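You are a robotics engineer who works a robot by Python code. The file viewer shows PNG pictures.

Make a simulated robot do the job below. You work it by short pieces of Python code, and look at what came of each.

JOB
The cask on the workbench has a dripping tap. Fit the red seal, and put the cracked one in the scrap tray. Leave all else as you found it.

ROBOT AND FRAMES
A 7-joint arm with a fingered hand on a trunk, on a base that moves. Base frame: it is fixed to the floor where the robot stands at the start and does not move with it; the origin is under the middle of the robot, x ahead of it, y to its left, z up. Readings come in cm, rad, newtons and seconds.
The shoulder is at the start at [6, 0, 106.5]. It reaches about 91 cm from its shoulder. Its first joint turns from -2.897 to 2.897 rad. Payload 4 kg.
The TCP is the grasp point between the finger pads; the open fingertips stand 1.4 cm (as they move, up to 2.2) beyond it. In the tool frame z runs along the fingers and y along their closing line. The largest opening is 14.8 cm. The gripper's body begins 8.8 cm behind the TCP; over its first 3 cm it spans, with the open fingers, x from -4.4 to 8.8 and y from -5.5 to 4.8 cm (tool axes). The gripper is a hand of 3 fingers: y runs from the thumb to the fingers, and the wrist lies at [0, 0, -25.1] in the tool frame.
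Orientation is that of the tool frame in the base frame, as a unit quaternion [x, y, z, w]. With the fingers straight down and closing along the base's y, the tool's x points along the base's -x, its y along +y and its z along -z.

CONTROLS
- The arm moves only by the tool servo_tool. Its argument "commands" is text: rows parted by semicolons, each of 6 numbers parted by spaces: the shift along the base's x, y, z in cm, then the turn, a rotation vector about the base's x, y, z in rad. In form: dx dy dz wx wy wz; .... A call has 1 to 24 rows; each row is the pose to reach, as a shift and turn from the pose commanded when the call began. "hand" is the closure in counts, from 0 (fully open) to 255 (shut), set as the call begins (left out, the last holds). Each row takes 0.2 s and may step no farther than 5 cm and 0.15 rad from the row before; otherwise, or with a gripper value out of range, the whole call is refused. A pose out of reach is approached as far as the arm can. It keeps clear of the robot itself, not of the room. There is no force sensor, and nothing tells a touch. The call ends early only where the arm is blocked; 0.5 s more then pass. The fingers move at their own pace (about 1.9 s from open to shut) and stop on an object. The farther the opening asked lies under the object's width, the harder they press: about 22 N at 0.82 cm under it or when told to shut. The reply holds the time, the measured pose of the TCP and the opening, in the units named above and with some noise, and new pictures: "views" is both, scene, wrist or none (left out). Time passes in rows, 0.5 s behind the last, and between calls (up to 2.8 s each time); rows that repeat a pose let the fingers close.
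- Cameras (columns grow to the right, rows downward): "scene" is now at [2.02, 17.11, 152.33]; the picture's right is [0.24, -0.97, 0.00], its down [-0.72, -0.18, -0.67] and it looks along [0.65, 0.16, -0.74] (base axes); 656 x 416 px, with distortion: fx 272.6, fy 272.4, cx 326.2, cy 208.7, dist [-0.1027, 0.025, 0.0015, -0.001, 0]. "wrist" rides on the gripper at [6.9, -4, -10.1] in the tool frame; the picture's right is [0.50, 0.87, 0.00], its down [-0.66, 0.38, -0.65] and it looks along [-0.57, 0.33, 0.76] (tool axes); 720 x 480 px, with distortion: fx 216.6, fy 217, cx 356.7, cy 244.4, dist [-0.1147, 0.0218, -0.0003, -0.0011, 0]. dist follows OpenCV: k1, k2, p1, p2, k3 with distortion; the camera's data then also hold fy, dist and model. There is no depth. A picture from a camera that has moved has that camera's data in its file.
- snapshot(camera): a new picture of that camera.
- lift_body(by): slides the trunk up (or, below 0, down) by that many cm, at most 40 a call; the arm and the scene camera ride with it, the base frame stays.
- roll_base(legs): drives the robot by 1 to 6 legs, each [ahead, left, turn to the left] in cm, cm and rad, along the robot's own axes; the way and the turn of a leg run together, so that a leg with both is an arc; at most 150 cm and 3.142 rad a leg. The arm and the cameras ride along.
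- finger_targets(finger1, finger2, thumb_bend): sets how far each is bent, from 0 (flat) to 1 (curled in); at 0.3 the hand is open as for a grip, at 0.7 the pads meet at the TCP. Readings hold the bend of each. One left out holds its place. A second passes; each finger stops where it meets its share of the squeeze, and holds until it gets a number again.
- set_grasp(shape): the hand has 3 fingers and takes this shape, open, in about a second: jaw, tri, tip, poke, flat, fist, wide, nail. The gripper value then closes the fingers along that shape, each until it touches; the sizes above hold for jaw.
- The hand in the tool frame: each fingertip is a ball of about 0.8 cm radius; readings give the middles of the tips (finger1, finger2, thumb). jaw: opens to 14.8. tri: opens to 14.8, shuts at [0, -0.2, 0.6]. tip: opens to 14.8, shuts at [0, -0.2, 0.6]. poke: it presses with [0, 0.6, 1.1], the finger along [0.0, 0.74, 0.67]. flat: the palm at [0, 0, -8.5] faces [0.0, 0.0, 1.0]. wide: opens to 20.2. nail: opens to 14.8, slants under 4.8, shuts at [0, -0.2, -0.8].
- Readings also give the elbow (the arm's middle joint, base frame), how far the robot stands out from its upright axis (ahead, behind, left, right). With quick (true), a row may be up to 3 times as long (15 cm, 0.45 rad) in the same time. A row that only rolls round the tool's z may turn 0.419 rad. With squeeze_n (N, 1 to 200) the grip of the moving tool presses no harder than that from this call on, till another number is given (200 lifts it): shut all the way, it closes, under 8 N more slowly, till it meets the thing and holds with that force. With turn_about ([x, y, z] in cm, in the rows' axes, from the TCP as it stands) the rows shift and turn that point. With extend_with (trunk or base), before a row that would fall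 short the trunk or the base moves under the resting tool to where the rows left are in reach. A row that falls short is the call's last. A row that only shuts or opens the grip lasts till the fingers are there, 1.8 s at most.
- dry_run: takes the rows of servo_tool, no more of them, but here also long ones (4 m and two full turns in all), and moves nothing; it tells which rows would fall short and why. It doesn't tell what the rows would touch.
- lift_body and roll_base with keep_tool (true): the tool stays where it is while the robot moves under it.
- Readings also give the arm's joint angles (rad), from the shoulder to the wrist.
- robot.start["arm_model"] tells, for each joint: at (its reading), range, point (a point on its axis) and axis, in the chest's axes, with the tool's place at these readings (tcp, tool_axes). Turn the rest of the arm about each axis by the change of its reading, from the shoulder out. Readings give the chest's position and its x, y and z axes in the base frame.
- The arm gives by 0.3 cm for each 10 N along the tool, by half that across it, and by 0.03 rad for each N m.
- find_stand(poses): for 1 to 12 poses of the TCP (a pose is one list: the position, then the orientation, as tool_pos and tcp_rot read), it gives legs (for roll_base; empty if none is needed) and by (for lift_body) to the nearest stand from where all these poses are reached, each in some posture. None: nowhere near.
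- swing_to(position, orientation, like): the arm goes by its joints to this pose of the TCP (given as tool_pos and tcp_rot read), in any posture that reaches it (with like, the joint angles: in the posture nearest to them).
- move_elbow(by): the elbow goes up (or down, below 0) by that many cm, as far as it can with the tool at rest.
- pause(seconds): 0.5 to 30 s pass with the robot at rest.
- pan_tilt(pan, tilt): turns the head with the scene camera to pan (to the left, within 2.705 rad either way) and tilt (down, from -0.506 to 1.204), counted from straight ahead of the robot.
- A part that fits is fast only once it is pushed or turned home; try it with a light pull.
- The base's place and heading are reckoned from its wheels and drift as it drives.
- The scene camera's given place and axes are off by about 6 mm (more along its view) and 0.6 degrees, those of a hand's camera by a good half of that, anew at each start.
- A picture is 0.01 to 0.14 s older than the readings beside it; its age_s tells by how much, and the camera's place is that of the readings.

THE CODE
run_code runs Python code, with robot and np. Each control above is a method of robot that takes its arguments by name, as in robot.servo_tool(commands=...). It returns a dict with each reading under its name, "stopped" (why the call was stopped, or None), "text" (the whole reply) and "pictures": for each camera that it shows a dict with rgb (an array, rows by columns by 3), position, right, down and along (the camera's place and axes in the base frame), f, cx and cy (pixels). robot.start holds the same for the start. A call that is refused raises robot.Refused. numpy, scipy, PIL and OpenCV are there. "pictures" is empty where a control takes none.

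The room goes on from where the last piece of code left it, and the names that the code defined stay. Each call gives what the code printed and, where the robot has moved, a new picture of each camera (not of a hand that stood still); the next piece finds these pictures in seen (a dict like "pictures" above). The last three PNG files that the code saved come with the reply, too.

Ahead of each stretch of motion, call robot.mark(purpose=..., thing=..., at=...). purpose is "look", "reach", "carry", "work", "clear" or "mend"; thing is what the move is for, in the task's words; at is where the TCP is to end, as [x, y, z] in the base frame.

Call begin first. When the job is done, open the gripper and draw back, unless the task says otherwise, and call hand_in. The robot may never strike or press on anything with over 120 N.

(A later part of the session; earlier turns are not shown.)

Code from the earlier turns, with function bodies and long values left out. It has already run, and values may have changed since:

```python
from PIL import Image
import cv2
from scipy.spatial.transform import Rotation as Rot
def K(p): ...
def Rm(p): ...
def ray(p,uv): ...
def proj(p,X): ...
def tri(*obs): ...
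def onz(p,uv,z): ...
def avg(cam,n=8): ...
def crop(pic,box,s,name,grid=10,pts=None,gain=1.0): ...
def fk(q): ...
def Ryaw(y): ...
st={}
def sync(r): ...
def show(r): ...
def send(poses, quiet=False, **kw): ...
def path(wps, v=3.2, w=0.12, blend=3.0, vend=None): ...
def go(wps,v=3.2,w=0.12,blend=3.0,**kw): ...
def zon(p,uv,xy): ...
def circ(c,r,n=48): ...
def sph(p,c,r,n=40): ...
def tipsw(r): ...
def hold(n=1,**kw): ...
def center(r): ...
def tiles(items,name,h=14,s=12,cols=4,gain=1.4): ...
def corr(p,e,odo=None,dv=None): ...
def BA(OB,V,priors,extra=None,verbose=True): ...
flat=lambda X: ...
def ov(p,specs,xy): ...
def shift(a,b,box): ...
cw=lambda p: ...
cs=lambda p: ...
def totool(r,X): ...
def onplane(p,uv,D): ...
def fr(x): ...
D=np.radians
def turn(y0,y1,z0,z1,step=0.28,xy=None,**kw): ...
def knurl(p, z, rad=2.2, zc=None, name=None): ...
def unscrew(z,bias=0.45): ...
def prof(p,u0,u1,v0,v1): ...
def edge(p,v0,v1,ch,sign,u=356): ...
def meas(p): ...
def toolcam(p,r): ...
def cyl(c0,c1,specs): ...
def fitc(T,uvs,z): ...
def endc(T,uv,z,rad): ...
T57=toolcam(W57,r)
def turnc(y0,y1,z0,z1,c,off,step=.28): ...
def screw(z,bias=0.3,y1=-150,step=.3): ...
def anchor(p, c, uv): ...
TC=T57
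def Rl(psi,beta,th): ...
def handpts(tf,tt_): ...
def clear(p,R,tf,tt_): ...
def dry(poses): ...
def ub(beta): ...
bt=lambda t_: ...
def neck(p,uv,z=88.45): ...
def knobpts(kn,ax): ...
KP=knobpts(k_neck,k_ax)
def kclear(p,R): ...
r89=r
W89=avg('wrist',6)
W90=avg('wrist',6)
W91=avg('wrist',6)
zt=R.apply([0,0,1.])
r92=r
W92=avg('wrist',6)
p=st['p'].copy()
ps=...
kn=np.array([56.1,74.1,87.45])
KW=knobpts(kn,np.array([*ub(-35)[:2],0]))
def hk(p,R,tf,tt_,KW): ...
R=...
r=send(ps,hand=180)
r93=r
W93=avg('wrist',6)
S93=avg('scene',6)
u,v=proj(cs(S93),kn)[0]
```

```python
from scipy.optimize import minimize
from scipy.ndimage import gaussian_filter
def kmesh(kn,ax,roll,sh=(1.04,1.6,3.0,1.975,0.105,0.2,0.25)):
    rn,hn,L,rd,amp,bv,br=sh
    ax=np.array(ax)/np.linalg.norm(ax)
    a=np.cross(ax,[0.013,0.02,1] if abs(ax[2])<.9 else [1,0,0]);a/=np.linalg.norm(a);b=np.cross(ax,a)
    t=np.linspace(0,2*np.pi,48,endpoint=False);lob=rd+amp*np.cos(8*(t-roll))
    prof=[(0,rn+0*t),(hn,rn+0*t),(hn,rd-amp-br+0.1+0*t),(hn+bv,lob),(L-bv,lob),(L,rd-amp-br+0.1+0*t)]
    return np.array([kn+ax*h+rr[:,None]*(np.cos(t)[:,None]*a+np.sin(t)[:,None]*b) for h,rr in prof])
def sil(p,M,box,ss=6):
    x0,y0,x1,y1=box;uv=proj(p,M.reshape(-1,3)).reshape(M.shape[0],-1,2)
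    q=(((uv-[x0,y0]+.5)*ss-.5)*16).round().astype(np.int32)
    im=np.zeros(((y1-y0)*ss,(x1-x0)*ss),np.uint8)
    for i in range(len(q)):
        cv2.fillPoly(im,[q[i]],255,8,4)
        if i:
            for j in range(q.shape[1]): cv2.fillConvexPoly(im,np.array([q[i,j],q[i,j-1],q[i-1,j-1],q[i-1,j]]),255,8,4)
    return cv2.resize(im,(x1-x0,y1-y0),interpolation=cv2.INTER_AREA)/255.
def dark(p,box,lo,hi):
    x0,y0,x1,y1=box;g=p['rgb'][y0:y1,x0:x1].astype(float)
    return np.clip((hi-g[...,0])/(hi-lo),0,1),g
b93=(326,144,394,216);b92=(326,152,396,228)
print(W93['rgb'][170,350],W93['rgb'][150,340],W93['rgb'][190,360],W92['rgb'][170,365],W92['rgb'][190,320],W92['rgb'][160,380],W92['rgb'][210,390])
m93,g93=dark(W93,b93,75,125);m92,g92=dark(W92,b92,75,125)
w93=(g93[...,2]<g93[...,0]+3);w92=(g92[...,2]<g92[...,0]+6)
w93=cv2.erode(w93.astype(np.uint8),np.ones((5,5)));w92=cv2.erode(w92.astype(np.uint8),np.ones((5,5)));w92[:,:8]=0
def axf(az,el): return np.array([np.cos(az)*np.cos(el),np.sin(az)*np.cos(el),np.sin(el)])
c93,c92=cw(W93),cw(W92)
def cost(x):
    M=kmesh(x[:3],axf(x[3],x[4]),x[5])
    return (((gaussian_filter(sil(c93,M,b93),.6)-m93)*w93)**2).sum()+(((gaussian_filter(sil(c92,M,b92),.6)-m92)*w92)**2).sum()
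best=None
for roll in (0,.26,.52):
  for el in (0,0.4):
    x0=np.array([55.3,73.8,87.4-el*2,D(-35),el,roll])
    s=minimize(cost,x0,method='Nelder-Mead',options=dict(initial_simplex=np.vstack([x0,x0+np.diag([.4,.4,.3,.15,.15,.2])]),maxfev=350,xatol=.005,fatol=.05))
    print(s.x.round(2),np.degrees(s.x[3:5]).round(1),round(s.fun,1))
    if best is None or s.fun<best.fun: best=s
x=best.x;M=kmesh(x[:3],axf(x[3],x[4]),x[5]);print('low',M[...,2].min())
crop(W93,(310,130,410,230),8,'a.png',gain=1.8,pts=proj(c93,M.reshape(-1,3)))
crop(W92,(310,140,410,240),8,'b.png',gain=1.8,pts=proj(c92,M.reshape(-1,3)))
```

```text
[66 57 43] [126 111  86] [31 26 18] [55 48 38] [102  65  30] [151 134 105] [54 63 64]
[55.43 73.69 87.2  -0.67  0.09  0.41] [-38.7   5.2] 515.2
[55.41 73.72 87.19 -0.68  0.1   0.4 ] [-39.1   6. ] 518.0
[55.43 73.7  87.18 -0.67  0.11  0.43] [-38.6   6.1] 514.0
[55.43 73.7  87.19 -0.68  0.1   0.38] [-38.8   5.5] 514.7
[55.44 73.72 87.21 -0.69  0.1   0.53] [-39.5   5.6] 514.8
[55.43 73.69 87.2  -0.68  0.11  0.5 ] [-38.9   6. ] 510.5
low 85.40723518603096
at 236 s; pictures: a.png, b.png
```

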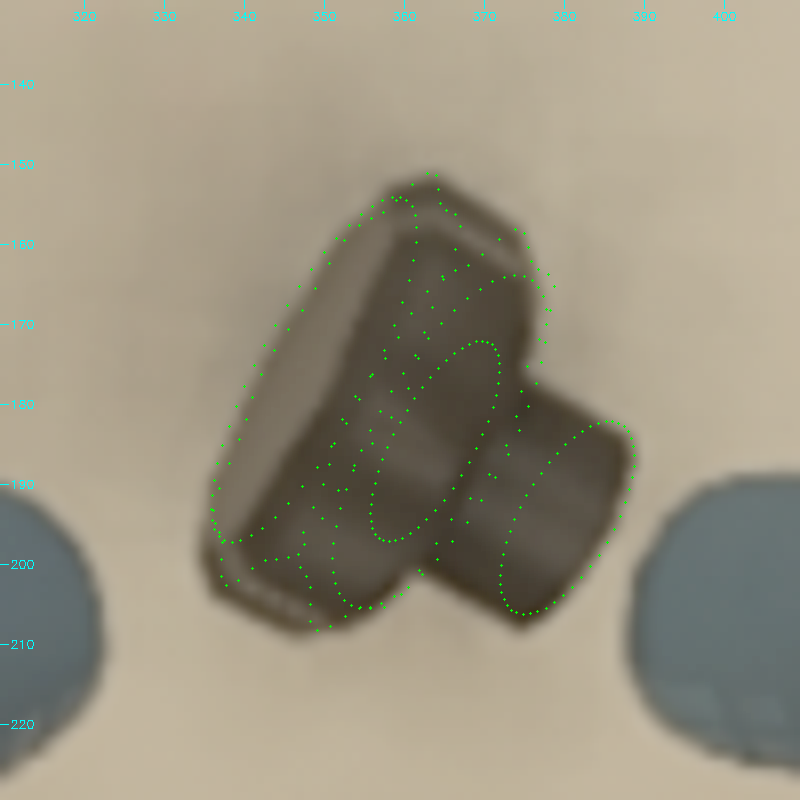

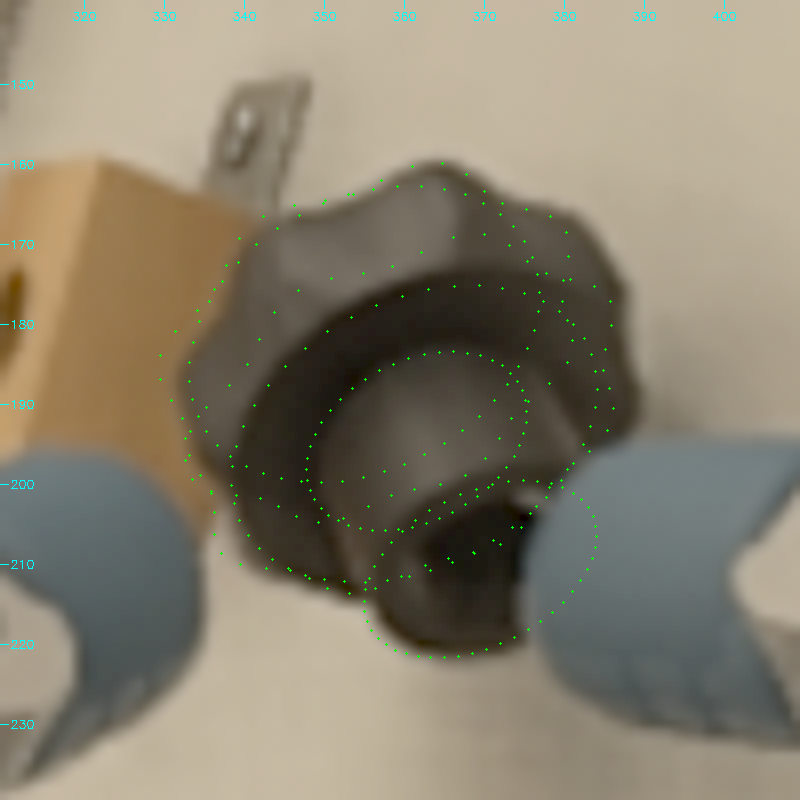

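```python
T93=toolcam(W93,r93)
for nm,T in (('T57',T57),('TC',TC),('T93',T93),('T89',toolcam(W89,r89)),('T92',toolcam(W92,r92))):
    print(nm,np.round(T['position'],2),np.round(T['right'],3),np.round(T['along'],3))
def wcam(T,W,p,R):
    q=dict(T);q['rgb']=W['rgb'];q['position']=np.array(p)+R.apply(T['position'])
    for k in('right','down','along'): q[k]=R.apply(T[k])
    return q
c93b=wcam(TC,W93,r93['tool_pos'],Rot.from_quat(r93['tcp_rot']))
g=W93['rgb'][b93[1]:b93[3],b93[0]:b93[2],0].astype(float)
m93=np.clip((112-g)/(112-70),0,1)
def fit1(c,m,w,box,x0,el=None,zt=85.47,free=False):
    def mk(x):
        M=kmesh(np.array([x[0],x[1],87.4]),axf(x[2],x[4] if el is None else el),x[3]);dz=zt-M[...,2].min();M[...,2]+=dz;return M,87.4+dz
    f=lambda x:(((gaussian_filter(sil(c,mk(x)[0],box),.6)-m)*w)**2).sum()
    out=[]
    for roll in (0,.26,.52):
        xx=np.array([*x0,roll,0.])
        s=minimize(f,xx,method='Nelder-Mead',options=dict(initial_simplex=np.vstack([xx,xx+np.diag([.2,.2,.1,.2,.1])]),maxfev=250,xatol=.005,fatol=.05));out.append(s)
    s=min(out,key=lambda s:s.fun);M,z=mk(s.x);print(s.x[:2].round(2),round(z,2),np.degrees(s.x[2:]).round(1),round(s.fun,1));return s.x,M,z
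for c in (c93,c93b):
    for el in (None,0): x,M,z=fit1(c,m93,w93,b93,[55.43,73.7,D(-38)],el)
crop(W93,(310,130,410,230),8,'a.png',gain=1.8,pts=proj(c93b,M.reshape(-1,3)))
```

```text
T57 [  6.87  -3.8  -10.  ] [ 0.5    0.866 -0.005] [-0.567  0.332  0.753]
TC [  6.87  -3.8  -10.  ] [ 0.5    0.866 -0.005] [-0.567  0.332  0.753]
T93 [  6.89  -3.75 -10.02] [ 0.498  0.867 -0.004] [-0.565  0.329  0.757]
T89 [  6.82  -3.88 -10.06] [ 0.501  0.865 -0.005] [-0.564  0.331  0.757]
T92 [ 6.88 -3.69 -9.99] [ 0.5    0.866 -0.004] [-0.565  0.33   0.756]
[55.45 73.69] 87.33 [-37.5  18.5   4.6] 56.5
[55.46 73.68] 87.49 [-37.5  17.1   1.5] 90.7
[55.49 73.77] 87.32 [-37.7  20.4   4.4] 57.9
[55.49 73.74] 87.48 [-37.4  18.    2.8] 90.2
at 236 s; pictures: a.png
```

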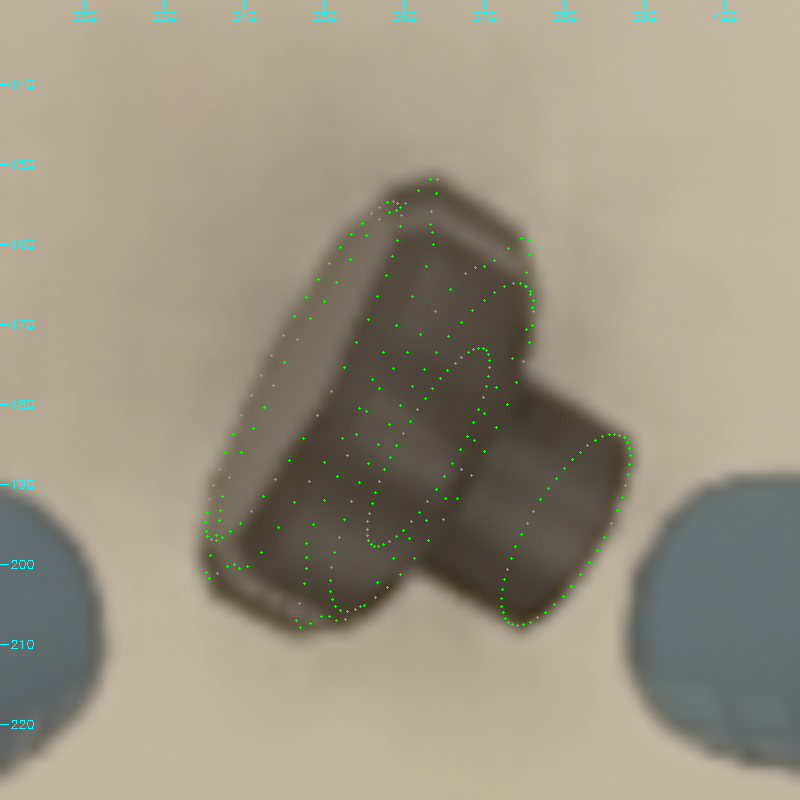

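```python
N=np.array([55.47,73.72,87.42]);a=axf(D(-37.5),D(1.5))
pt=N+1.82*a+[0,0,.6];Rt=Rl(52.5,142.5,-1.5)
KW=kmesh(N,a,D(18)).reshape(-1,3)
cmd=pt-np.array([-.02,.15,.08])
ps=path([(cmd+[0,0,2.6],Rt),(cmd,Rt)],v=1.3,blend=1)
for q,R in ps: print(q.round(2),clear(q,R,3,3),hk(q+[-.02,.15,.08],R,3,3,KW))
print(Rt.apply([0,1,0]),-a)
```

```text
[57.42 73.01 92.23] {'table': 5.3, 'cask': 21.6, 'tray': 9.3, 'block': 5.0, 'tap': 31.4} 2.06
[57.18 72.74 91.43] {'table': 4.4, 'cask': 21.4, 'tray': 8.6, 'block': 4.7, 'tap': 30.9} 1.67
[56.97 72.5  90.32] {'table': 3.3, 'cask': 21.1, 'tray': 7.8, 'block': 4.2, 'tap': 30.4} 1.07
[56.93 72.46 89.15] {'table': 2.1, 'cask': 21.1, 'tray': 7.4, 'block': 3.7, 'tap': 30.3} 0.83
[56.93 72.46 88.28] {'table': 1.3, 'cask': 21.2, 'tray': 7.2, 'block': 3.3, 'tap': 30.2} 0.72
[56.93 72.46 87.99] {'table': 1.0, 'cask': 21.2, 'tray': 7.1, 'block': 3.2, 'tap': 30.2} 0.71
[-0.79308148  0.60855282  0.02617695] [-0.79308148  0.60855282 -0.02617695]
at 236 s; pictures: none, as the robot has not moved
```

```python
Rt=Rl(52.5,142.5,1.5)
robot.mark(purpose='mend',thing='tap knob',at=list(pt.round(1)))
r=go([(cmd+[0,0,2.6],Rt),(cmd,Rt)],v=1.3,blend=1);r94=r
W94=avg('wrist',6)
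c94=wcam(TC,W94,r['tool_pos'],Rot.from_quat(r['tcp_rot']))
print(Rot.from_quat(r['tcp_rot']).inv().apply(N-np.array(r['tool_pos'])))
crop(W94,(290,150,430,290),6,'a.png',gain=1.8,pts=proj(c94,KW))
```

```text
t 237.5 pos [56.94, 72.68, 87.98] err [ 0.01  0.22 -0.01] roterr [ 0.001  0.002 -0.005] w 4.41 tips [[2.62, 1.46, 0.62], [-2.61, 1.49, 0.56], [-0.03, -2.98, 0.53]] j [-0.216, 0.747, 0.698, 1.656, -0.593, 0.956, -1.342] stop None
[0.07859521 1.81196299 0.51644257]
at 238 s; pictures: scene, wrist, a.png
```

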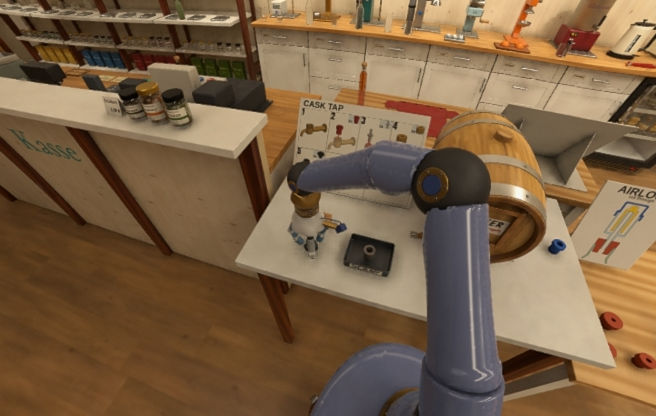

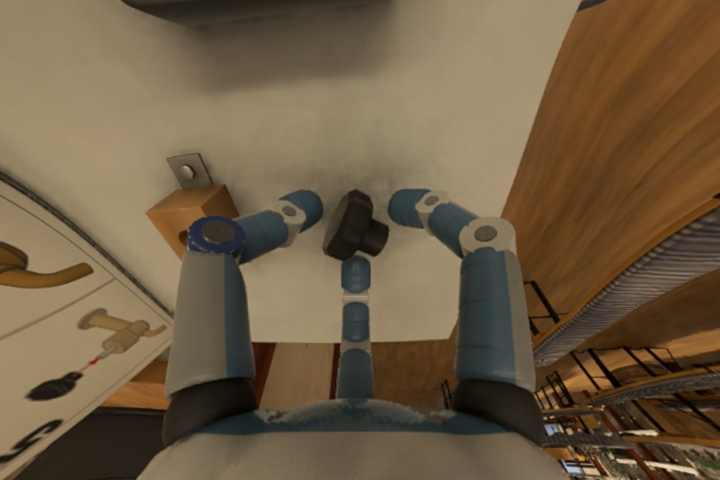

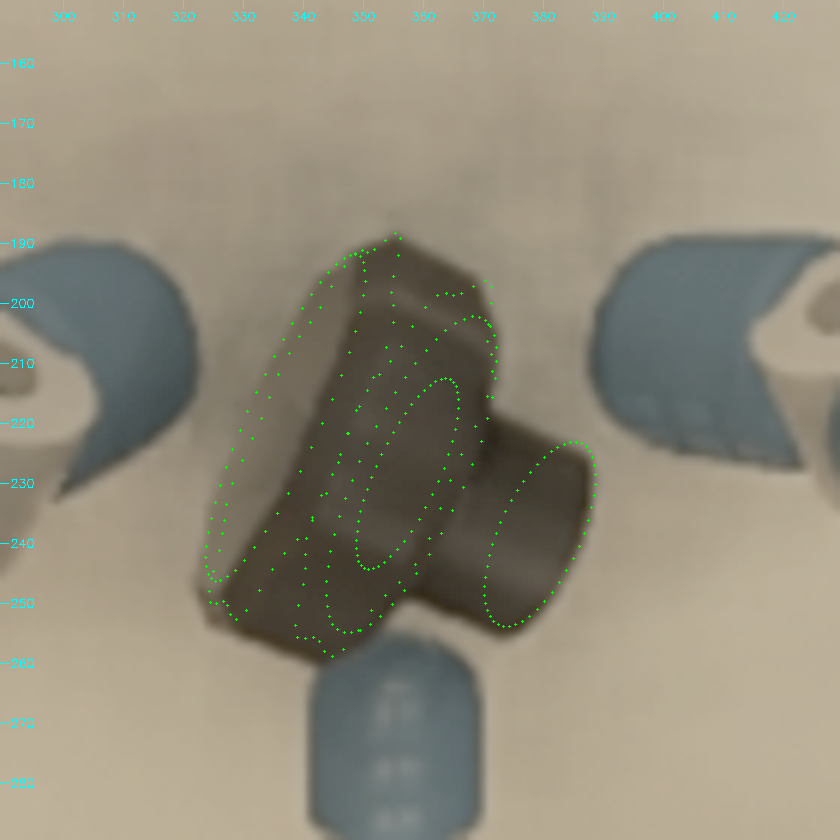

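```python
r=hold(1,hand=255,squeeze_n=7);r95=r
W95=avg('wrist',6)
c95=wcam(TC,W95,r['tool_pos'],Rot.from_quat(r['tcp_rot']))
crop(W95,(290,150,430,290),6,'a.png',gain=1.8,pts=proj(c95,KW))
```

```text
t 239.2 pos [56.94, 72.69, 88.0] err [0.01 0.23 0.01] roterr [ 0.002  0.003 -0.005] w 2.35 tips [[1.63, 0.9, 0.59], [-1.7, 0.96, 0.49], [-0.04, -1.76, 0.55]] j [-0.216, 0.745, 0.698, 1.656, -0.592, 0.956, -1.342] stop None
at 239 s; pictures: scene, wrist, a.png
```

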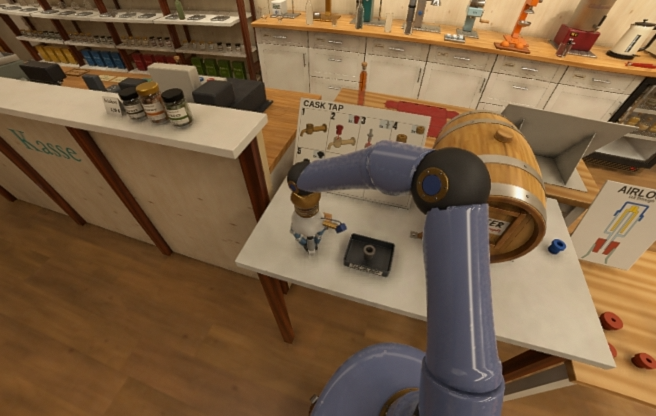

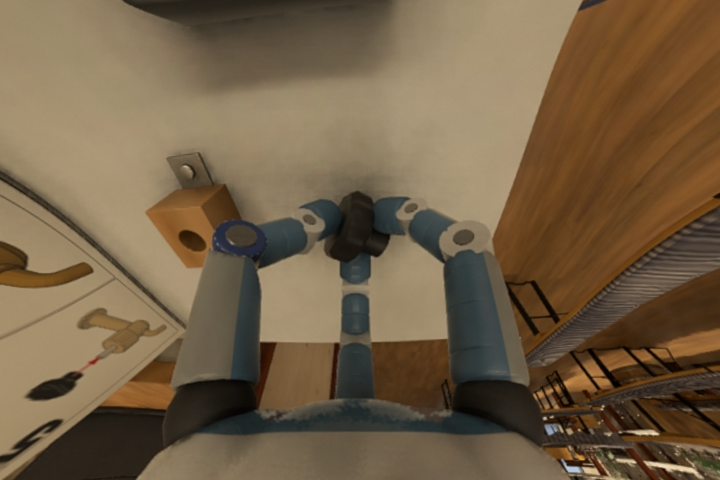

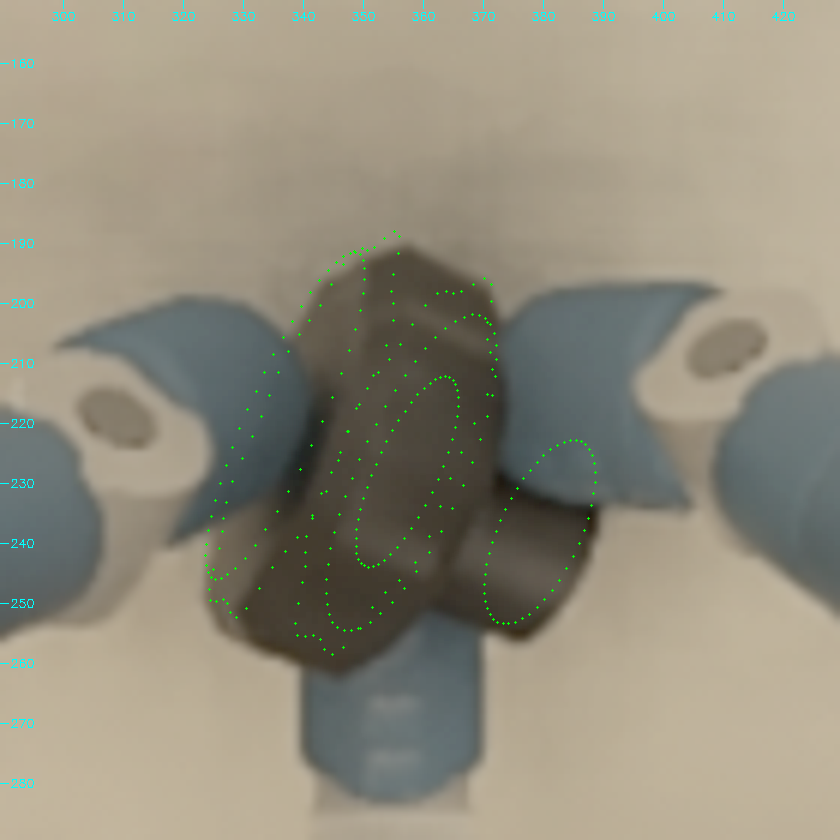

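```python
robot.mark(purpose='mend',thing='tap knob',at=[56.7,72.6,90.3])
p=st['p'].copy();R=st['R']
r=send([(p+[0,0,.1],R),(p+[0,0,.45],R),(p+[-.05,0,1.1],R),(p+[-.15,0,1.8],R),(p+[-.2,0,2.2],R)],hand=255,squeeze_n=12);r96=r
W96=avg('wrist',8)
crop(W96,(300,170,420,290),7,'a.png',gain=1.8)
print(shift(W95,W96,(345,188,372,215)),shift(W95,W96,(360,235,392,260)))
```

```text
t 240.6 pos [56.89, 72.62, 90.22] err [0.16 0.16 0.03] roterr [ 0.006  0.    -0.005] w 2.28 tips [[1.64, 0.95, 0.46], [-1.61, 0.83, 0.49], [-0.04, -1.76, 0.55]] j [-0.202, 0.709, 0.721, 1.648, -0.565, 0.997, -1.36] stop None
(array([0., 0.]), 0.99) (array([0.25, 0.  ]), 0.997)
at 241 s; pictures: scene, wrist, a.png
```

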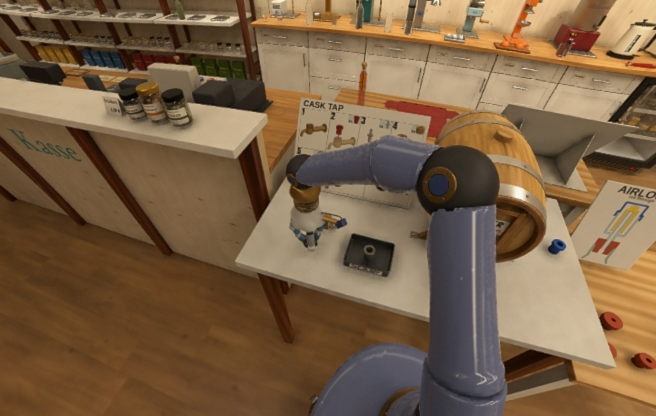

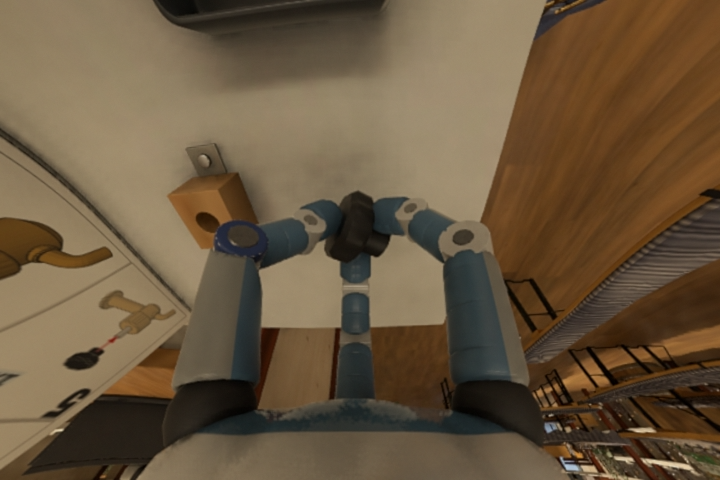

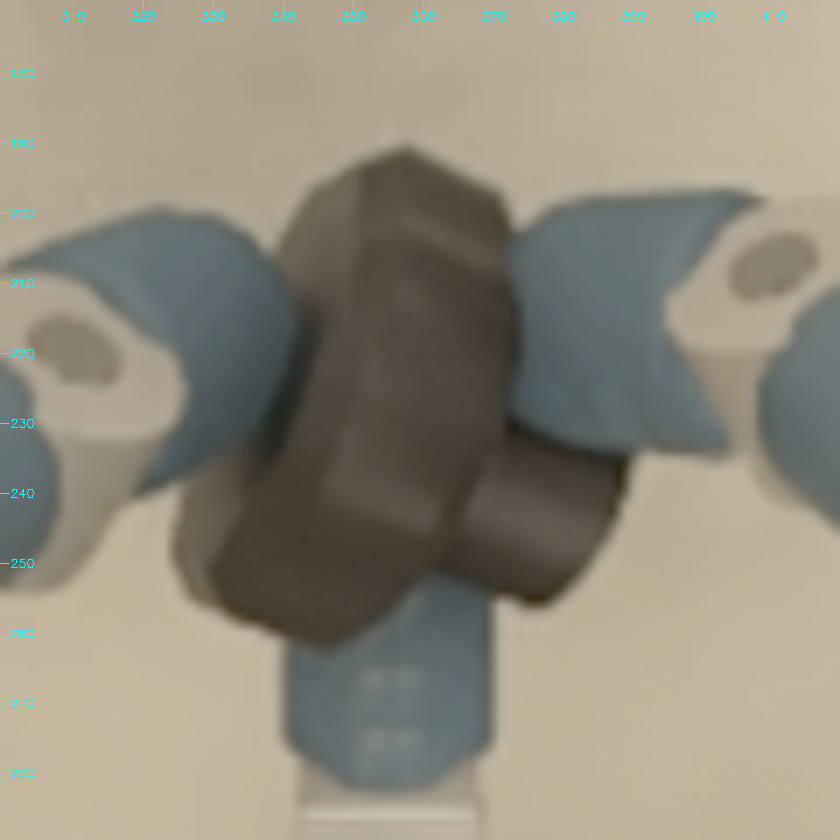

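```python
def kmesh2(kn,ax,roll,sh):
    rn,hn,L,rd,amp,bv,rt,ru,bu=sh
    ax=np.array(ax)/np.linalg.norm(ax)
    ref=np.array([0.013,0.02,1]) if abs(ax[2])<.9 else np.array([1.,0,0])
    a=np.cross(ax,ref);a/=np.linalg.norm(a);b=np.cross(ax,a)
    t=np.linspace(0,2*np.pi,48,endpoint=False);lob=rd+amp*np.cos(8*(t-roll))
    prof=[(0,rn+0*t),(hn,rn+0*t),(hn,ru+0*t),(hn+bu,lob),(L-bv,lob),(L,rt+0*t)]
    return np.array([kn+ax*h+rr[:,None]*(np.cos(t)[:,None]*a+np.sin(t)[:,None]*b) for h,rr in prof])
def kmask(W,box):
    x0,y0,x1,y1=box;g=W['rgb'][y0:y1,x0:x1].astype(float)
    bg=np.percentile(g[...,0],75)
    blue=g[...,2]>g[...,0]-2
    return g,bg,blue
def edgepts(W,pts):
    return np.array(pts,float)
b94=(316,182,396,266)
g94,bg,bl94=kmask(W94,b94);print(bg,W94['rgb'][215,336],W94['rgb'][215,328],W94['rgb'][235,392],W94['rgb'][230,355])
def softmask(g,hi,lo): return np.clip((hi-g[...,0])/(hi-lo),0,1)
m94=softmask(g94,100,62);w94=cv2.erode((~bl94).astype(np.uint8),np.ones((5,5)))
Image.fromarray((np.hstack([m94*w94+.3*(1-w94)])*255).astype(np.uint8)).resize((640,672),0).save('a.png')
from scipy.optimize import least_squares
sh0=np.array([1.04,1.6,3.0,1.975,.105,.25,1.6,1.72,.2])
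def res(x):
    M=kmesh2(x[:3],axf(x[3],x[4]),x[5],x[8:]);M2=M+[x[6],x[7],0]
    return np.r_[((gaussian_filter(sil(c93b,M,b93,8),.6)-m93)*w93).ravel(),((gaussian_filter(sil(c94,M2,b94,8),.6)-m94)*w94).ravel(),(x[8:]-sh0)*8,x[6:8]*20,(M[...,2].min()-85.47)*20]
def gn(res,x,h,n=8):
    x=np.array(x,float)
    for it in range(n):
        r0=res(x);J=np.stack([(res(x+h[i]*np.eye(len(x))[i])-res(x-h[i]*np.eye(len(x))[i]))/(2*h[i]) for i in range(len(x))],1)
        x=x-np.linalg.lstsq(J,r0,rcond=None)[0]
    return x,(res(x)**2).sum()
x,f=gn(res,np.r_[N,D(-37.5),D(1.5),D(18),0,0,sh0],np.r_[[.03]*3,.02,.02,.04,[.03]*11])
print(x[:3].round(2),np.degrees(x[3:6]).round(1),x[6:].round(2),f);xs=x.copy()
M=kmesh2(x[:3],axf(x[3],x[4]),x[5],x[8:])+[x[6],x[7],0]
crop(W94,(305,175,405,275),8,'b.png',gain=1.8,pts=proj(c94,M.reshape(-1,3)))
```

```text
104.0 [60 52 39] [77 69 54] [117 102  80] [26 22 16]
[55.49 73.7  87.52] [-36.5   1.2  20.5] [0.01 0.01 1.1  1.56 3.07 2.06 0.11 0.24 1.65 1.84 0.27] 100.33339161385635
at 241 s; pictures: a.png, b.png
```

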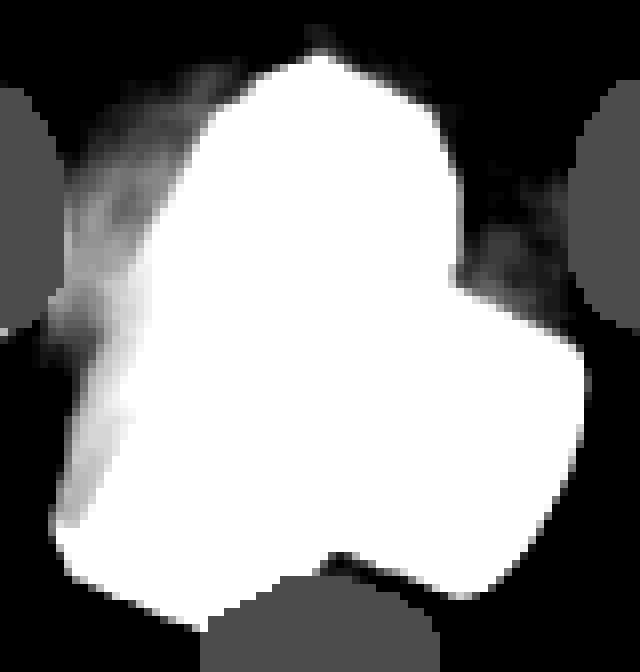

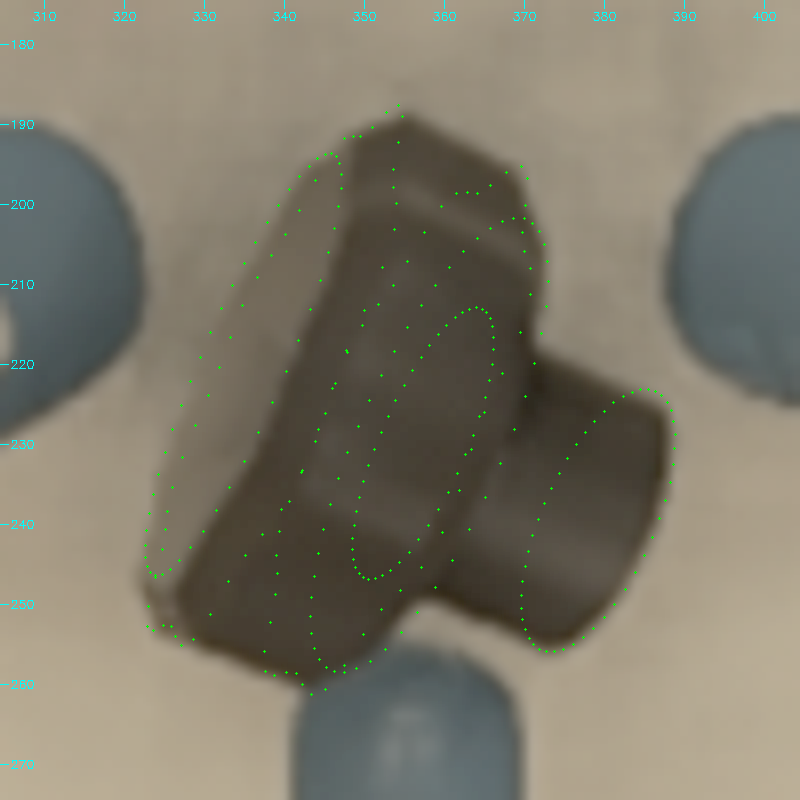

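```python
SH=xs[8:].copy()
b96=(318,184,396,268)
def gripmask(W,box=b96,hi=100,lo=62):
    x0,y0,x1,y1=box;g=W['rgb'][y0:y1,x0:x1].astype(float)
    tab=1-np.clip((hi-g[...,0])/(hi-lo),0,1);blue=np.clip(((g[...,2]-g[...,0])+10)/18,0,1)
    m=1-np.maximum(tab,blue);w=np.ones_like(m)
    yy,xx=np.mgrid[y0:y1,x0:x1]
    w[(xx<347)&(yy>202)&(yy<242)]=0;w[(xx>370)&(yy>222)&(yy<238)]=0;w[(xx>376)&(yy<238)]=0
    return m,w
m96,w96=gripmask(W96)
R94=Rot.from_quat(r94['tcp_rot']);kn0=R94.inv().apply(xs[:3]-np.array(r94['tool_pos']));ka0=R94.inv().apply(axf(xs[3],xs[4]));print(kn0.round(2),ka0.round(3))
TCp=dict(TC)
def tax(u,v): a=np.array([u,-1,v]);return a/np.linalg.norm(a)
def fitgrip(m,w,x0,prior=True):
    def res(x):
        M=kmesh2(x[:3],tax(x[3],x[4]),x[5],SH)
        return np.r_[((gaussian_filter(sil(TCp,M,b96,8),.6)-m)*w).ravel(),(x[0]+0.03)*25*prior]
    return gn(res,x0,np.r_[[.03]*3,.02,.02,.04])
out=[]
for roll in (0,.2,.4,.6):
    x,f=fitgrip(m96,w96,np.r_[kn0+[-.05,.1,-.05],ka0[0],ka0[2],roll]);print(x.round(3),round(f,1));out.append((f,x))
xg=min(out,key=lambda o:o[0])[1]
M=kmesh2(xg[:3],tax(xg[3],xg[4]),xg[5],SH)
crop(W96,(305,175,405,275),8,'b.png',gain=1.8,pts=proj(TCp,M.reshape(-1,3)))
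Image.fromarray((np.hstack([m96*w96+.3*(1-w96)])*255).astype(np.uint8)).resize((624,672),0).save('a.png')
```

```text
[0.08 1.78 0.42] [-0.022 -1.     0.003]
[-0.     1.968  0.51  -0.043 -0.014 -0.468] 64.3
[-0.015  1.973  0.525 -0.035 -0.015  0.342] 61.4
[-0.015  1.973  0.524 -0.036 -0.014  0.341] 61.4
[-0.015  1.973  0.525 -0.036 -0.014  0.345] 61.4
at 241 s; pictures: b.png, a.png
```

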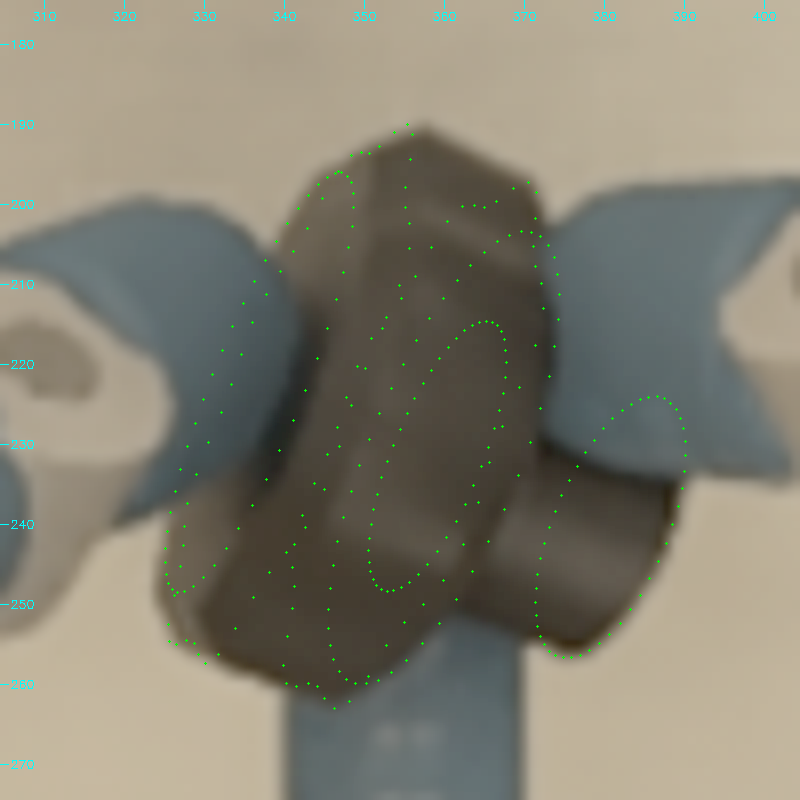

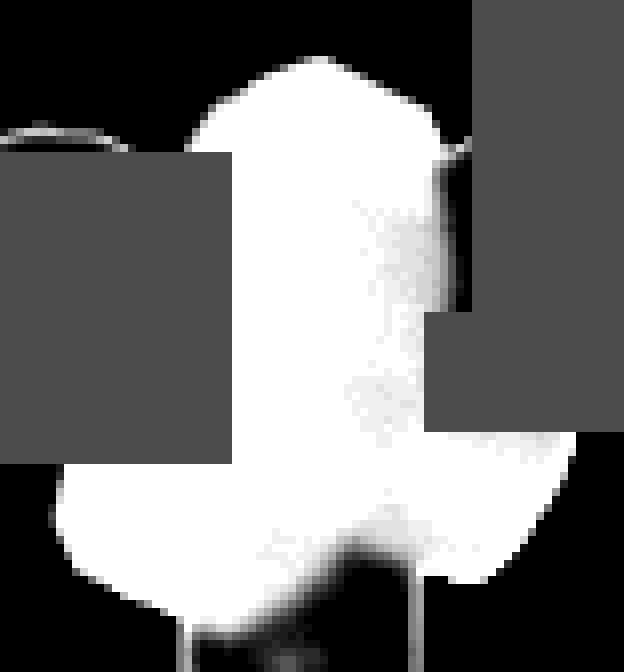

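```python
kn_t=xg[:3].copy();ka_t=tax(xg[3]*.8,xg[4]*.8)
R0=Rl(20,110,90);v=R0.apply(ka_t);Rf=Rot.from_rotvec(np.cross(v,[0,0,1.]))*R0;print(Rf.apply(ka_t).round(3),Rf.as_matrix().round(2))
SP=np.array([53.38,29.42,100.05])
def tcp_for(dz,R=None): 
    R=Rf if R is None else R
    return SP+[0,0,dz]-R.apply(kn_t)
print(tcp_for(4).round(2),tcp_for(-1.55).round(2))
off2=np.array([0,.15,.05])
wps=[([56.2,71,93.5],Rl(50,140,10)),([54.5,56,99],Rl(35,125,48)),([53.2,38,105.5],Rl(22,112,83)),(tcp_for(4)-off2,Rf)]
ps=path(wps,v=3.0,w=0.12,blend=5)
for q,R in ps: print(q.round(1),clear(q,R,1.9,1.8))
print(clear(tcp_for(-1.55),Rf,1.9,1.8),clear(tcp_for(-1.55),Rf,3.2,3.2))
print(len(ps),dry(ps[::2]+[(tcp_for(-2),Rf)]))
```

```text
[0. 0. 1.] [[-0.94  0.02  0.34]
 [-0.34  0.02 -0.94]
 [-0.03 -1.   -0.01]]
[ 53.14  29.87 106.03] [ 53.14  29.87 100.48]
[56.7 72.4 90.2] {'table': 3.2, 'cask': 21.8, 'tray': 8.5, 'block': 5.4, 'tap': 30.8}
[56.7 72.4 90.4] {'table': 3.3, 'cask': 22.4, 'tray': 8.7, 'block': 5.7, 'tap': 31.2}
[56.7 72.3 90.6] {'table': 3.4, 'cask': 23.3, 'tray': 8.6, 'block': 6.1, 'tap': 31.8}
[56.6 72.2 90.8] {'table': 3.5, 'cask': 24.1, 'tray': 8.4, 'block': 6.3, 'tap': 32.3}
[56.6 72.1 91.1] {'table': 3.7, 'cask': 25.0, 'tray': 8.3, 'block': 6.5, 'tap': 32.9}
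[56.6 72.  91.3] {'table': 3.8, 'cask': 25.9, 'tray': 8.1, 'block': 6.7, 'tap': 33.4}
[56.5 71.9 91.5] {'table': 4.0, 'cask': 26.7, 'tray': 8.0, 'block': 7.0, 'tap': 33.9}
[56.5 71.8 91.7] {'table': 4.2, 'cask': 27.5, 'tray': 7.8, 'block': 7.2, 'tap': 34.3}
[56.5 71.7 91.9] {'table': 4.4, 'cask': 28.2, 'tray': 7.6, 'block': 7.2, 'tap': 34.7}
[56.4 71.6 92.2] {'table': 4.6, 'cask': 28.9, 'tray': 7.4, 'block': 7.3, 'tap': 35.1}
[56.4 71.5 92.4] {'table': 4.7, 'cask': 29.5, 'tray': 7.1, 'block': 7.3, 'tap': 35.3}
[56.3 71.3 92.6] {'table': 4.5, 'cask': 29.3, 'tray': 6.9, 'block': 7.3, 'tap': 35.4}
[56.3 71.2 92.8] {'table': 4.1, 'cask': 29.0, 'tray': 6.6, 'block': 7.4, 'tap': 35.3}
[56.3 71.1 93. ] {'table': 3.1, 'cask': 28.7, 'tray': 6.3, 'block': 7.4, 'tap': 35.2}
[56.2 70.9 93.1] {'table': 1.8, 'cask': 28.4, 'tray': 6.0, 'block': 7.5, 'tap': 35.0}
[56.1 70.2 93.7] {'table': 1.0, 'cask': 27.5, 'tray': 5.4, 'block': 7.8, 'tap': 34.4}
[55.8 67.8 94.7] {'table': 0.8, 'cask': 25.0, 'tray': 4.3, 'block': 8.4, 'tap': 31.9}
[55.6 65.3 95.6] {'table': -0.4, 'cask': 22.5, 'tray': 4.1, 'block': 8.7, 'tap': 29.4}
[55.3 62.8 96.5] {'table': -0.9, 'cask': 20.1, 'tray': 4.7, 'block': 9.5, 'tap': 26.8}
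[55.  60.3 97.4] {'table': -1.4, 'cask': 17.8, 'tray': 2.7, 'block': 10.4, 'tap': 24.3}
[54.7 57.9 98.3] {'table': -1.8, 'cask': 15.6, 'tray': 1.7, 'block': 11.8, 'tap': 21.8}
[54.5 55.3 99.2] {'table': -4.5, 'cask': 13.5, 'tray': 1.7, 'block': 13.9, 'tap': 19.3}
[ 54.3  52.5 100.2] {'table': -4.5, 'cask': 11.5, 'tray': 1.8, 'block': 16.5, 'tap': 16.5}
[ 54.1  49.8 101.2] {'table': -10.0, 'cask': 9.7, 'tray': 2.0, 'block': 19.4, 'tap': 13.7}
[ 53.9  47.  102.2] {'table': -10.0, 'cask': 7.6, 'tray': 1.9, 'block': 21.8, 'tap': 11.0}
[ 53.7  44.2 103.2] {'table': -9.8, 'cask': 5.6, 'tray': 2.9, 'block': 24.3, 'tap': 8.5}
[ 53.5  41.5 104.2] {'table': -9.5, 'cask': 4.7, 'tray': 5.1, 'block': 27.1, 'tap': 5.6}
[ 53.3  38.7 105.1] {'table': -9.1, 'cask': 4.3, 'tray': 8.0, 'block': 30.1, 'tap': 2.1}
[ 53.2  37.4 105.3] {'table': -8.8, 'cask': 4.4, 'tray': 8.3, 'block': 30.5, 'tap': 1.9}
[ 53.2  36.8 105.4] {'table': -8.1, 'cask': 4.5, 'tray': 7.5, 'block': 29.7, 'tap': 2.7}
[ 53.2  36.2 105.5] {'table': -7.2, 'cask': 4.6, 'tray': 6.8, 'block': 28.2, 'tap': 3.6}
[ 53.2  35.5 105.6] {'table': -5.9, 'cask': 4.7, 'tray': 5.9, 'block': 26.9, 'tap': 4.4}
[ 53.2  34.9 105.7] {'table': -4.4, 'cask': 4.8, 'tray': 5.5, 'block': 25.6, 'tap': 4.6}
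[ 53.2  34.2 105.7] {'table': -2.6, 'cask': 4.8, 'tray': 5.4, 'block': 24.5, 'tap': 4.6}
[ 53.2  33.6 105.8] {'table': -0.5, 'cask': 4.8, 'tray': 5.6, 'block': 23.6, 'tap': 4.7}
[ 53.2  32.9 105.8] {'table': 1.8, 'cask': 4.8, 'tray': 6.2, 'block': 23.0, 'tap': 4.9}
[ 53.2  32.3 105.8] {'table': 4.2, 'cask': 4.8, 'tray': 7.2, 'block': 22.8, 'tap': 5.0}
[ 53.2  31.7 105.9] {'table': 6.9, 'cask': 4.8, 'tray': 8.6, 'block': 22.9, 'tap': 5.2}
[ 53.2  31.  105.9] {'table': 9.6, 'cask': 4.7, 'tray': 10.4, 'block': 23.5, 'tap': 5.3}
[ 53.1  30.4 105.9] {'table': 12.4, 'cask': 4.7, 'tray': 12.4, 'block': 24.5, 'tap': 5.5}
[ 53.1  29.9 106. ] {'table': 14.6, 'cask': 4.6, 'tray': 14.0, 'block': 25.5, 'tap': 5.7}
[ 53.1  29.7 106. ] {'table': 15.3, 'cask': 4.6, 'tray': 14.6, 'block': 25.8, 'tap': 5.7}
{'table': 9.8, 'cask': 4.6, 'tray': 9.9, 'block': 23.0, 'tap': 0.7} {'table': 9.8, 'cask': 3.7, 'tray': 9.9, 'block': 23.0, 'tap': 0.6}
42 every row is in reach
fingertips at the last pose, as now bent (base frame): [[51.8, 29.0, 99.1], [54.9, 30.1, 99.2], [53.3, 29.5, 101.9]]
at 241 s; pictures: scene, wrist
```

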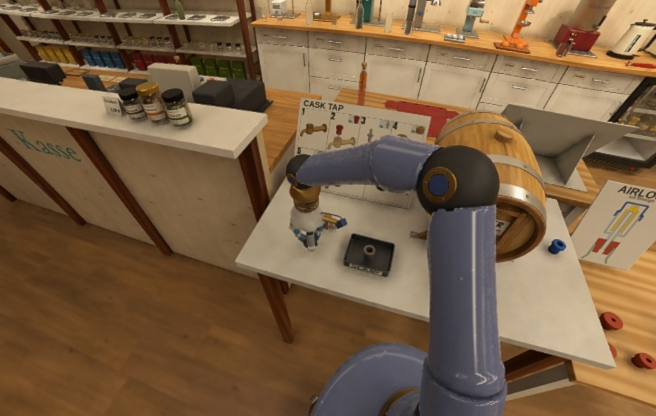

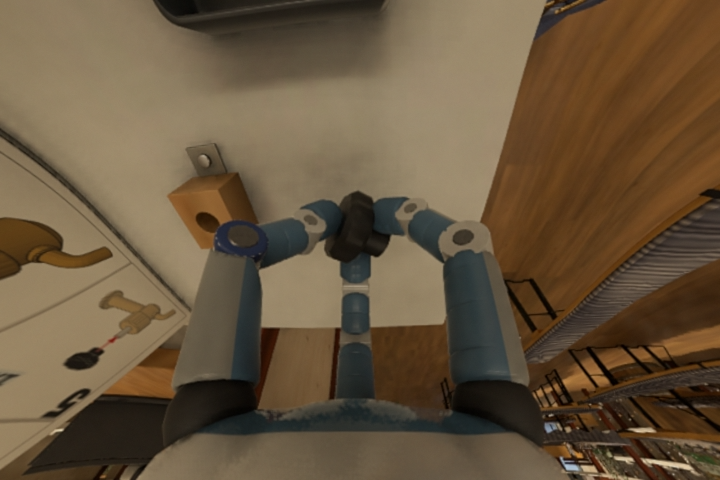

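```python
R0=Rot.from_matrix(np.diag([-1.,1,-1]))
print((Rl(52.5,142.5,1.5)*st['R'].inv()).magnitude(),(Rl(-104,166,20)).as_matrix().round(3))
print(Rf.as_matrix().round(2),Rl(20,110,90).as_matrix().round(2))
ps=path(wps:=[([56.2,71,93.5],Rl(50,140,10)),([54.5,56,99],Rl(35,125,48)),([53.2,38,105.5],Rl(22,112,83)),(tcp_for(4)-off2,Rf)],v=3.0,w=0.12,blend=5)
for q,R in ps: print(q.round(1),R.apply([0,0,1]).round(2),clear(q,R,1.9,1.8))
print(len(ps),dry(ps[::2]+[(tcp_for(-2),Rf)]))
```

```text
0.0 [[ 0.242  0.912  0.332]
 [ 0.97  -0.227 -0.083]
 [ 0.     0.342 -0.94 ]]
[[-0.94  0.02  0.34]
 [-0.34  0.02 -0.94]
 [-0.03 -1.   -0.01]] [[-0.94 -0.    0.34]
 [-0.34  0.   -0.94]
 [ 0.   -1.   -0.  ]]
[56.6 72.2 90.8] [ 0.04 -0.03 -1.  ] {'table': 3.8, 'cask': 21.7, 'tray': 8.4, 'block': 5.8, 'tap': 30.7}
[56.3 71.3 92.6] [ 0.11 -0.09 -0.99] {'table': 5.5, 'cask': 21.9, 'tray': 8.5, 'block': 7.2, 'tap': 30.8}
[56.  69.3 94.1] [ 0.18 -0.17 -0.97] {'table': 6.9, 'cask': 21.7, 'tray': 7.5, 'block': 8.5, 'tap': 30.2}
[55.7 66.9 95. ] [ 0.24 -0.25 -0.94] {'table': 7.7, 'cask': 21.3, 'tray': 6.3, 'block': 9.4, 'tap': 29.3}
[55.5 64.5 95.9] [ 0.29 -0.34 -0.9 ] {'table': 8.6, 'cask': 20.7, 'tray': 6.0, 'block': 10.4, 'tap': 28.6}
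[55.2 62.  96.8] [ 0.34 -0.42 -0.84] {'table': 9.4, 'cask': 18.8, 'tray': 6.6, 'block': 11.6, 'tap': 27.8}
[54.9 59.6 97.7] [ 0.38 -0.5  -0.78] {'table': 10.2, 'cask': 16.8, 'tray': 7.4, 'block': 13.0, 'tap': 25.8}
[54.7 57.2 98.6] [ 0.41 -0.57 -0.71] {'table': 11.1, 'cask': 14.9, 'tray': 7.9, 'block': 14.5, 'tap': 23.5}
[54.4 54.6 99.5] [ 0.43 -0.64 -0.63] {'table': 12.0, 'cask': 12.8, 'tray': 8.3, 'block': 16.0, 'tap': 21.1}
[ 54.2  51.9 100.5] [ 0.43 -0.71 -0.56] {'table': 13.0, 'cask': 10.8, 'tray': 9.4, 'block': 17.7, 'tap': 18.6}
[ 54.   49.2 101.5] [ 0.43 -0.76 -0.48] {'table': 14.0, 'cask': 9.1, 'tray': 10.5, 'block': 19.6, 'tap': 16.0}
[ 53.8  46.5 102.4] [ 0.43 -0.81 -0.4 ] {'table': 14.8, 'cask': 7.8, 'tray': 11.6, 'block': 21.7, 'tap': 13.6}
[ 53.6  43.8 103.4] [ 0.41 -0.85 -0.31] {'table': 15.6, 'cask': 6.6, 'tray': 12.7, 'block': 23.8, 'tap': 11.4}
[ 53.4  41.1 104.4] [ 0.4  -0.89 -0.22] {'table': 16.1, 'cask': 6.0, 'tray': 13.3, 'block': 25.3, 'tap': 9.5}
[ 53.3  38.3 105.2] [ 0.38 -0.92 -0.13] {'table': 16.5, 'cask': 5.5, 'tray': 14.3, 'block': 24.5, 'tap': 8.0}
[ 53.2  35.5 105.6] [ 0.36 -0.93 -0.09] {'table': 16.4, 'cask': 5.2, 'tray': 14.3, 'block': 24.8, 'tap': 6.9}
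[ 53.2  32.6 105.8] [ 0.35 -0.93 -0.05] {'table': 16.1, 'cask': 4.9, 'tray': 14.5, 'block': 25.2, 'tap': 6.2}
[ 53.1  30.4 105.9] [ 0.35 -0.94 -0.02] {'table': 15.5, 'cask': 4.7, 'tray': 14.8, 'block': 25.6, 'tap': 5.8}
[ 53.1  29.7 106. ] [ 0.34 -0.94 -0.01] {'table': 15.3, 'cask': 4.6, 'tray': 14.6, 'block': 25.8, 'tap': 5.7}
19 every row is in reach
fingertips at the last pose, as now bent (base frame): [[51.8, 29.0, 99.1], [54.9, 30.1, 99.2], [53.3, 29.5, 101.9]]
at 241 s; pictures: scene, wrist
```

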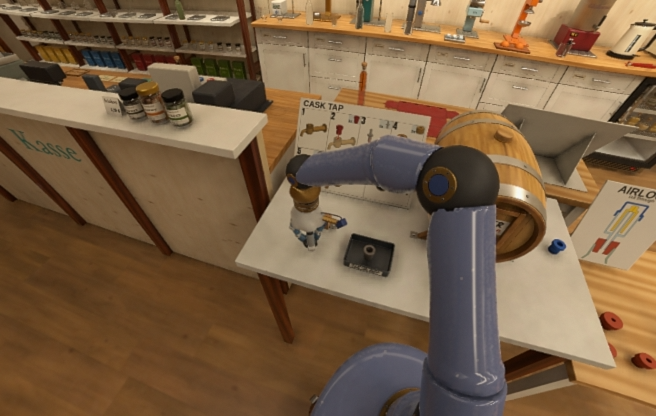

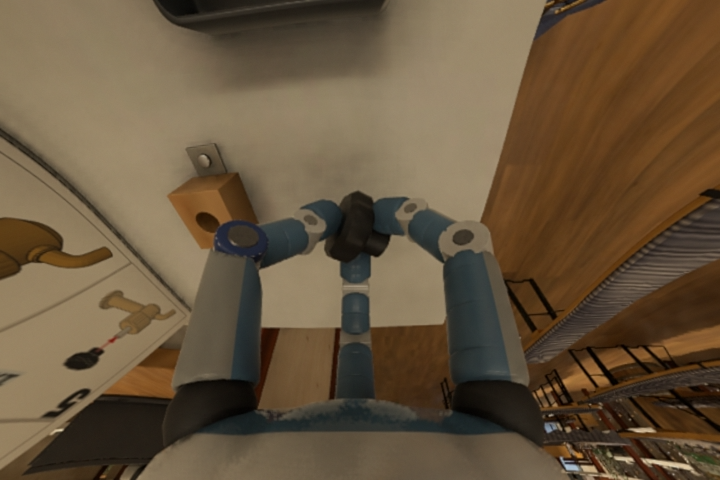

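```python
robot.mark(purpose='carry',thing='tap knob',at=list(tcp_for(4).round(1)))
r=send(ps);r97=r
print(r['text'])
W97=avg('wrist',8);S97=avg('scene',6)
c97=wcam(TC,W97,r['tool_pos'],Rot.from_quat(r['tcp_rot']))
crop(W97,(310,170,510,330),5,'a.png',gain=1.6,pts=ov(c97,[(100.05,.6),(97.4,2.25)],SP[:2]))
u,v=proj(cs(S97),SP)[0]
crop(S97,(u-35,v-35,u+35,v+35),12,'b.png',grid=10,gain=1.3)
print(shift(W96,W97,(345,188,372,215)),shift(W96,W97,(360,235,392,260)))
```

```text
t 244.8 pos [53.21, 29.92, 106.16] err [0.07 0.2  0.18] roterr [0.    0.    0.001] w 2.25 tips [[1.64, 0.95, 0.46], [-1.61, 0.83, 0.49], [-0.04, -1.66, 0.56]] j [-0.365, 0.386, 0.101, 2.468, -1.475, 1.627, -0.255] stop None
time_s: 244.8
tool_pos: [53.21, 29.92, 106.16]
tcp_rot: [-0.114, 0.702, -0.69, 0.132]
gripper_width: 2.25
shape: jaw
bend: [0.65, 0.65, 0.64]
fingertips: [[1.64, 0.95, 0.46], [-1.61, 0.83, 0.49], [-0.04, -1.66, 0.56]]
joint angles: [-0.365, 0.386, 0.101, 2.468, -1.475, 1.627, -0.255]
elbow: [33.71, 46.51, 136.23]
joints allow a turn about the tool's z of: [3.142, -2.618]
trunk travel left (down, up): [-50.0, 9.0]
robot x, y, heading: [12.39, 40.78, 0.006]
stands out: [44.7, 33.4, 34.0, 29.3]
chest position: [12.87, 40.76, 106.59]
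chest axes: [[1.0, 0.0013, 0.0], [-0.0013, 1.0, 0.0], [0.0, 0.0, 1.0]]
head pan, tilt: [0.244, 0.838]
(array([ 8., -8.]), 0.584) (array([-0.5, -0.5]), 0.816)
at 245 s; pictures: scene, wrist, a.png, b.png
```

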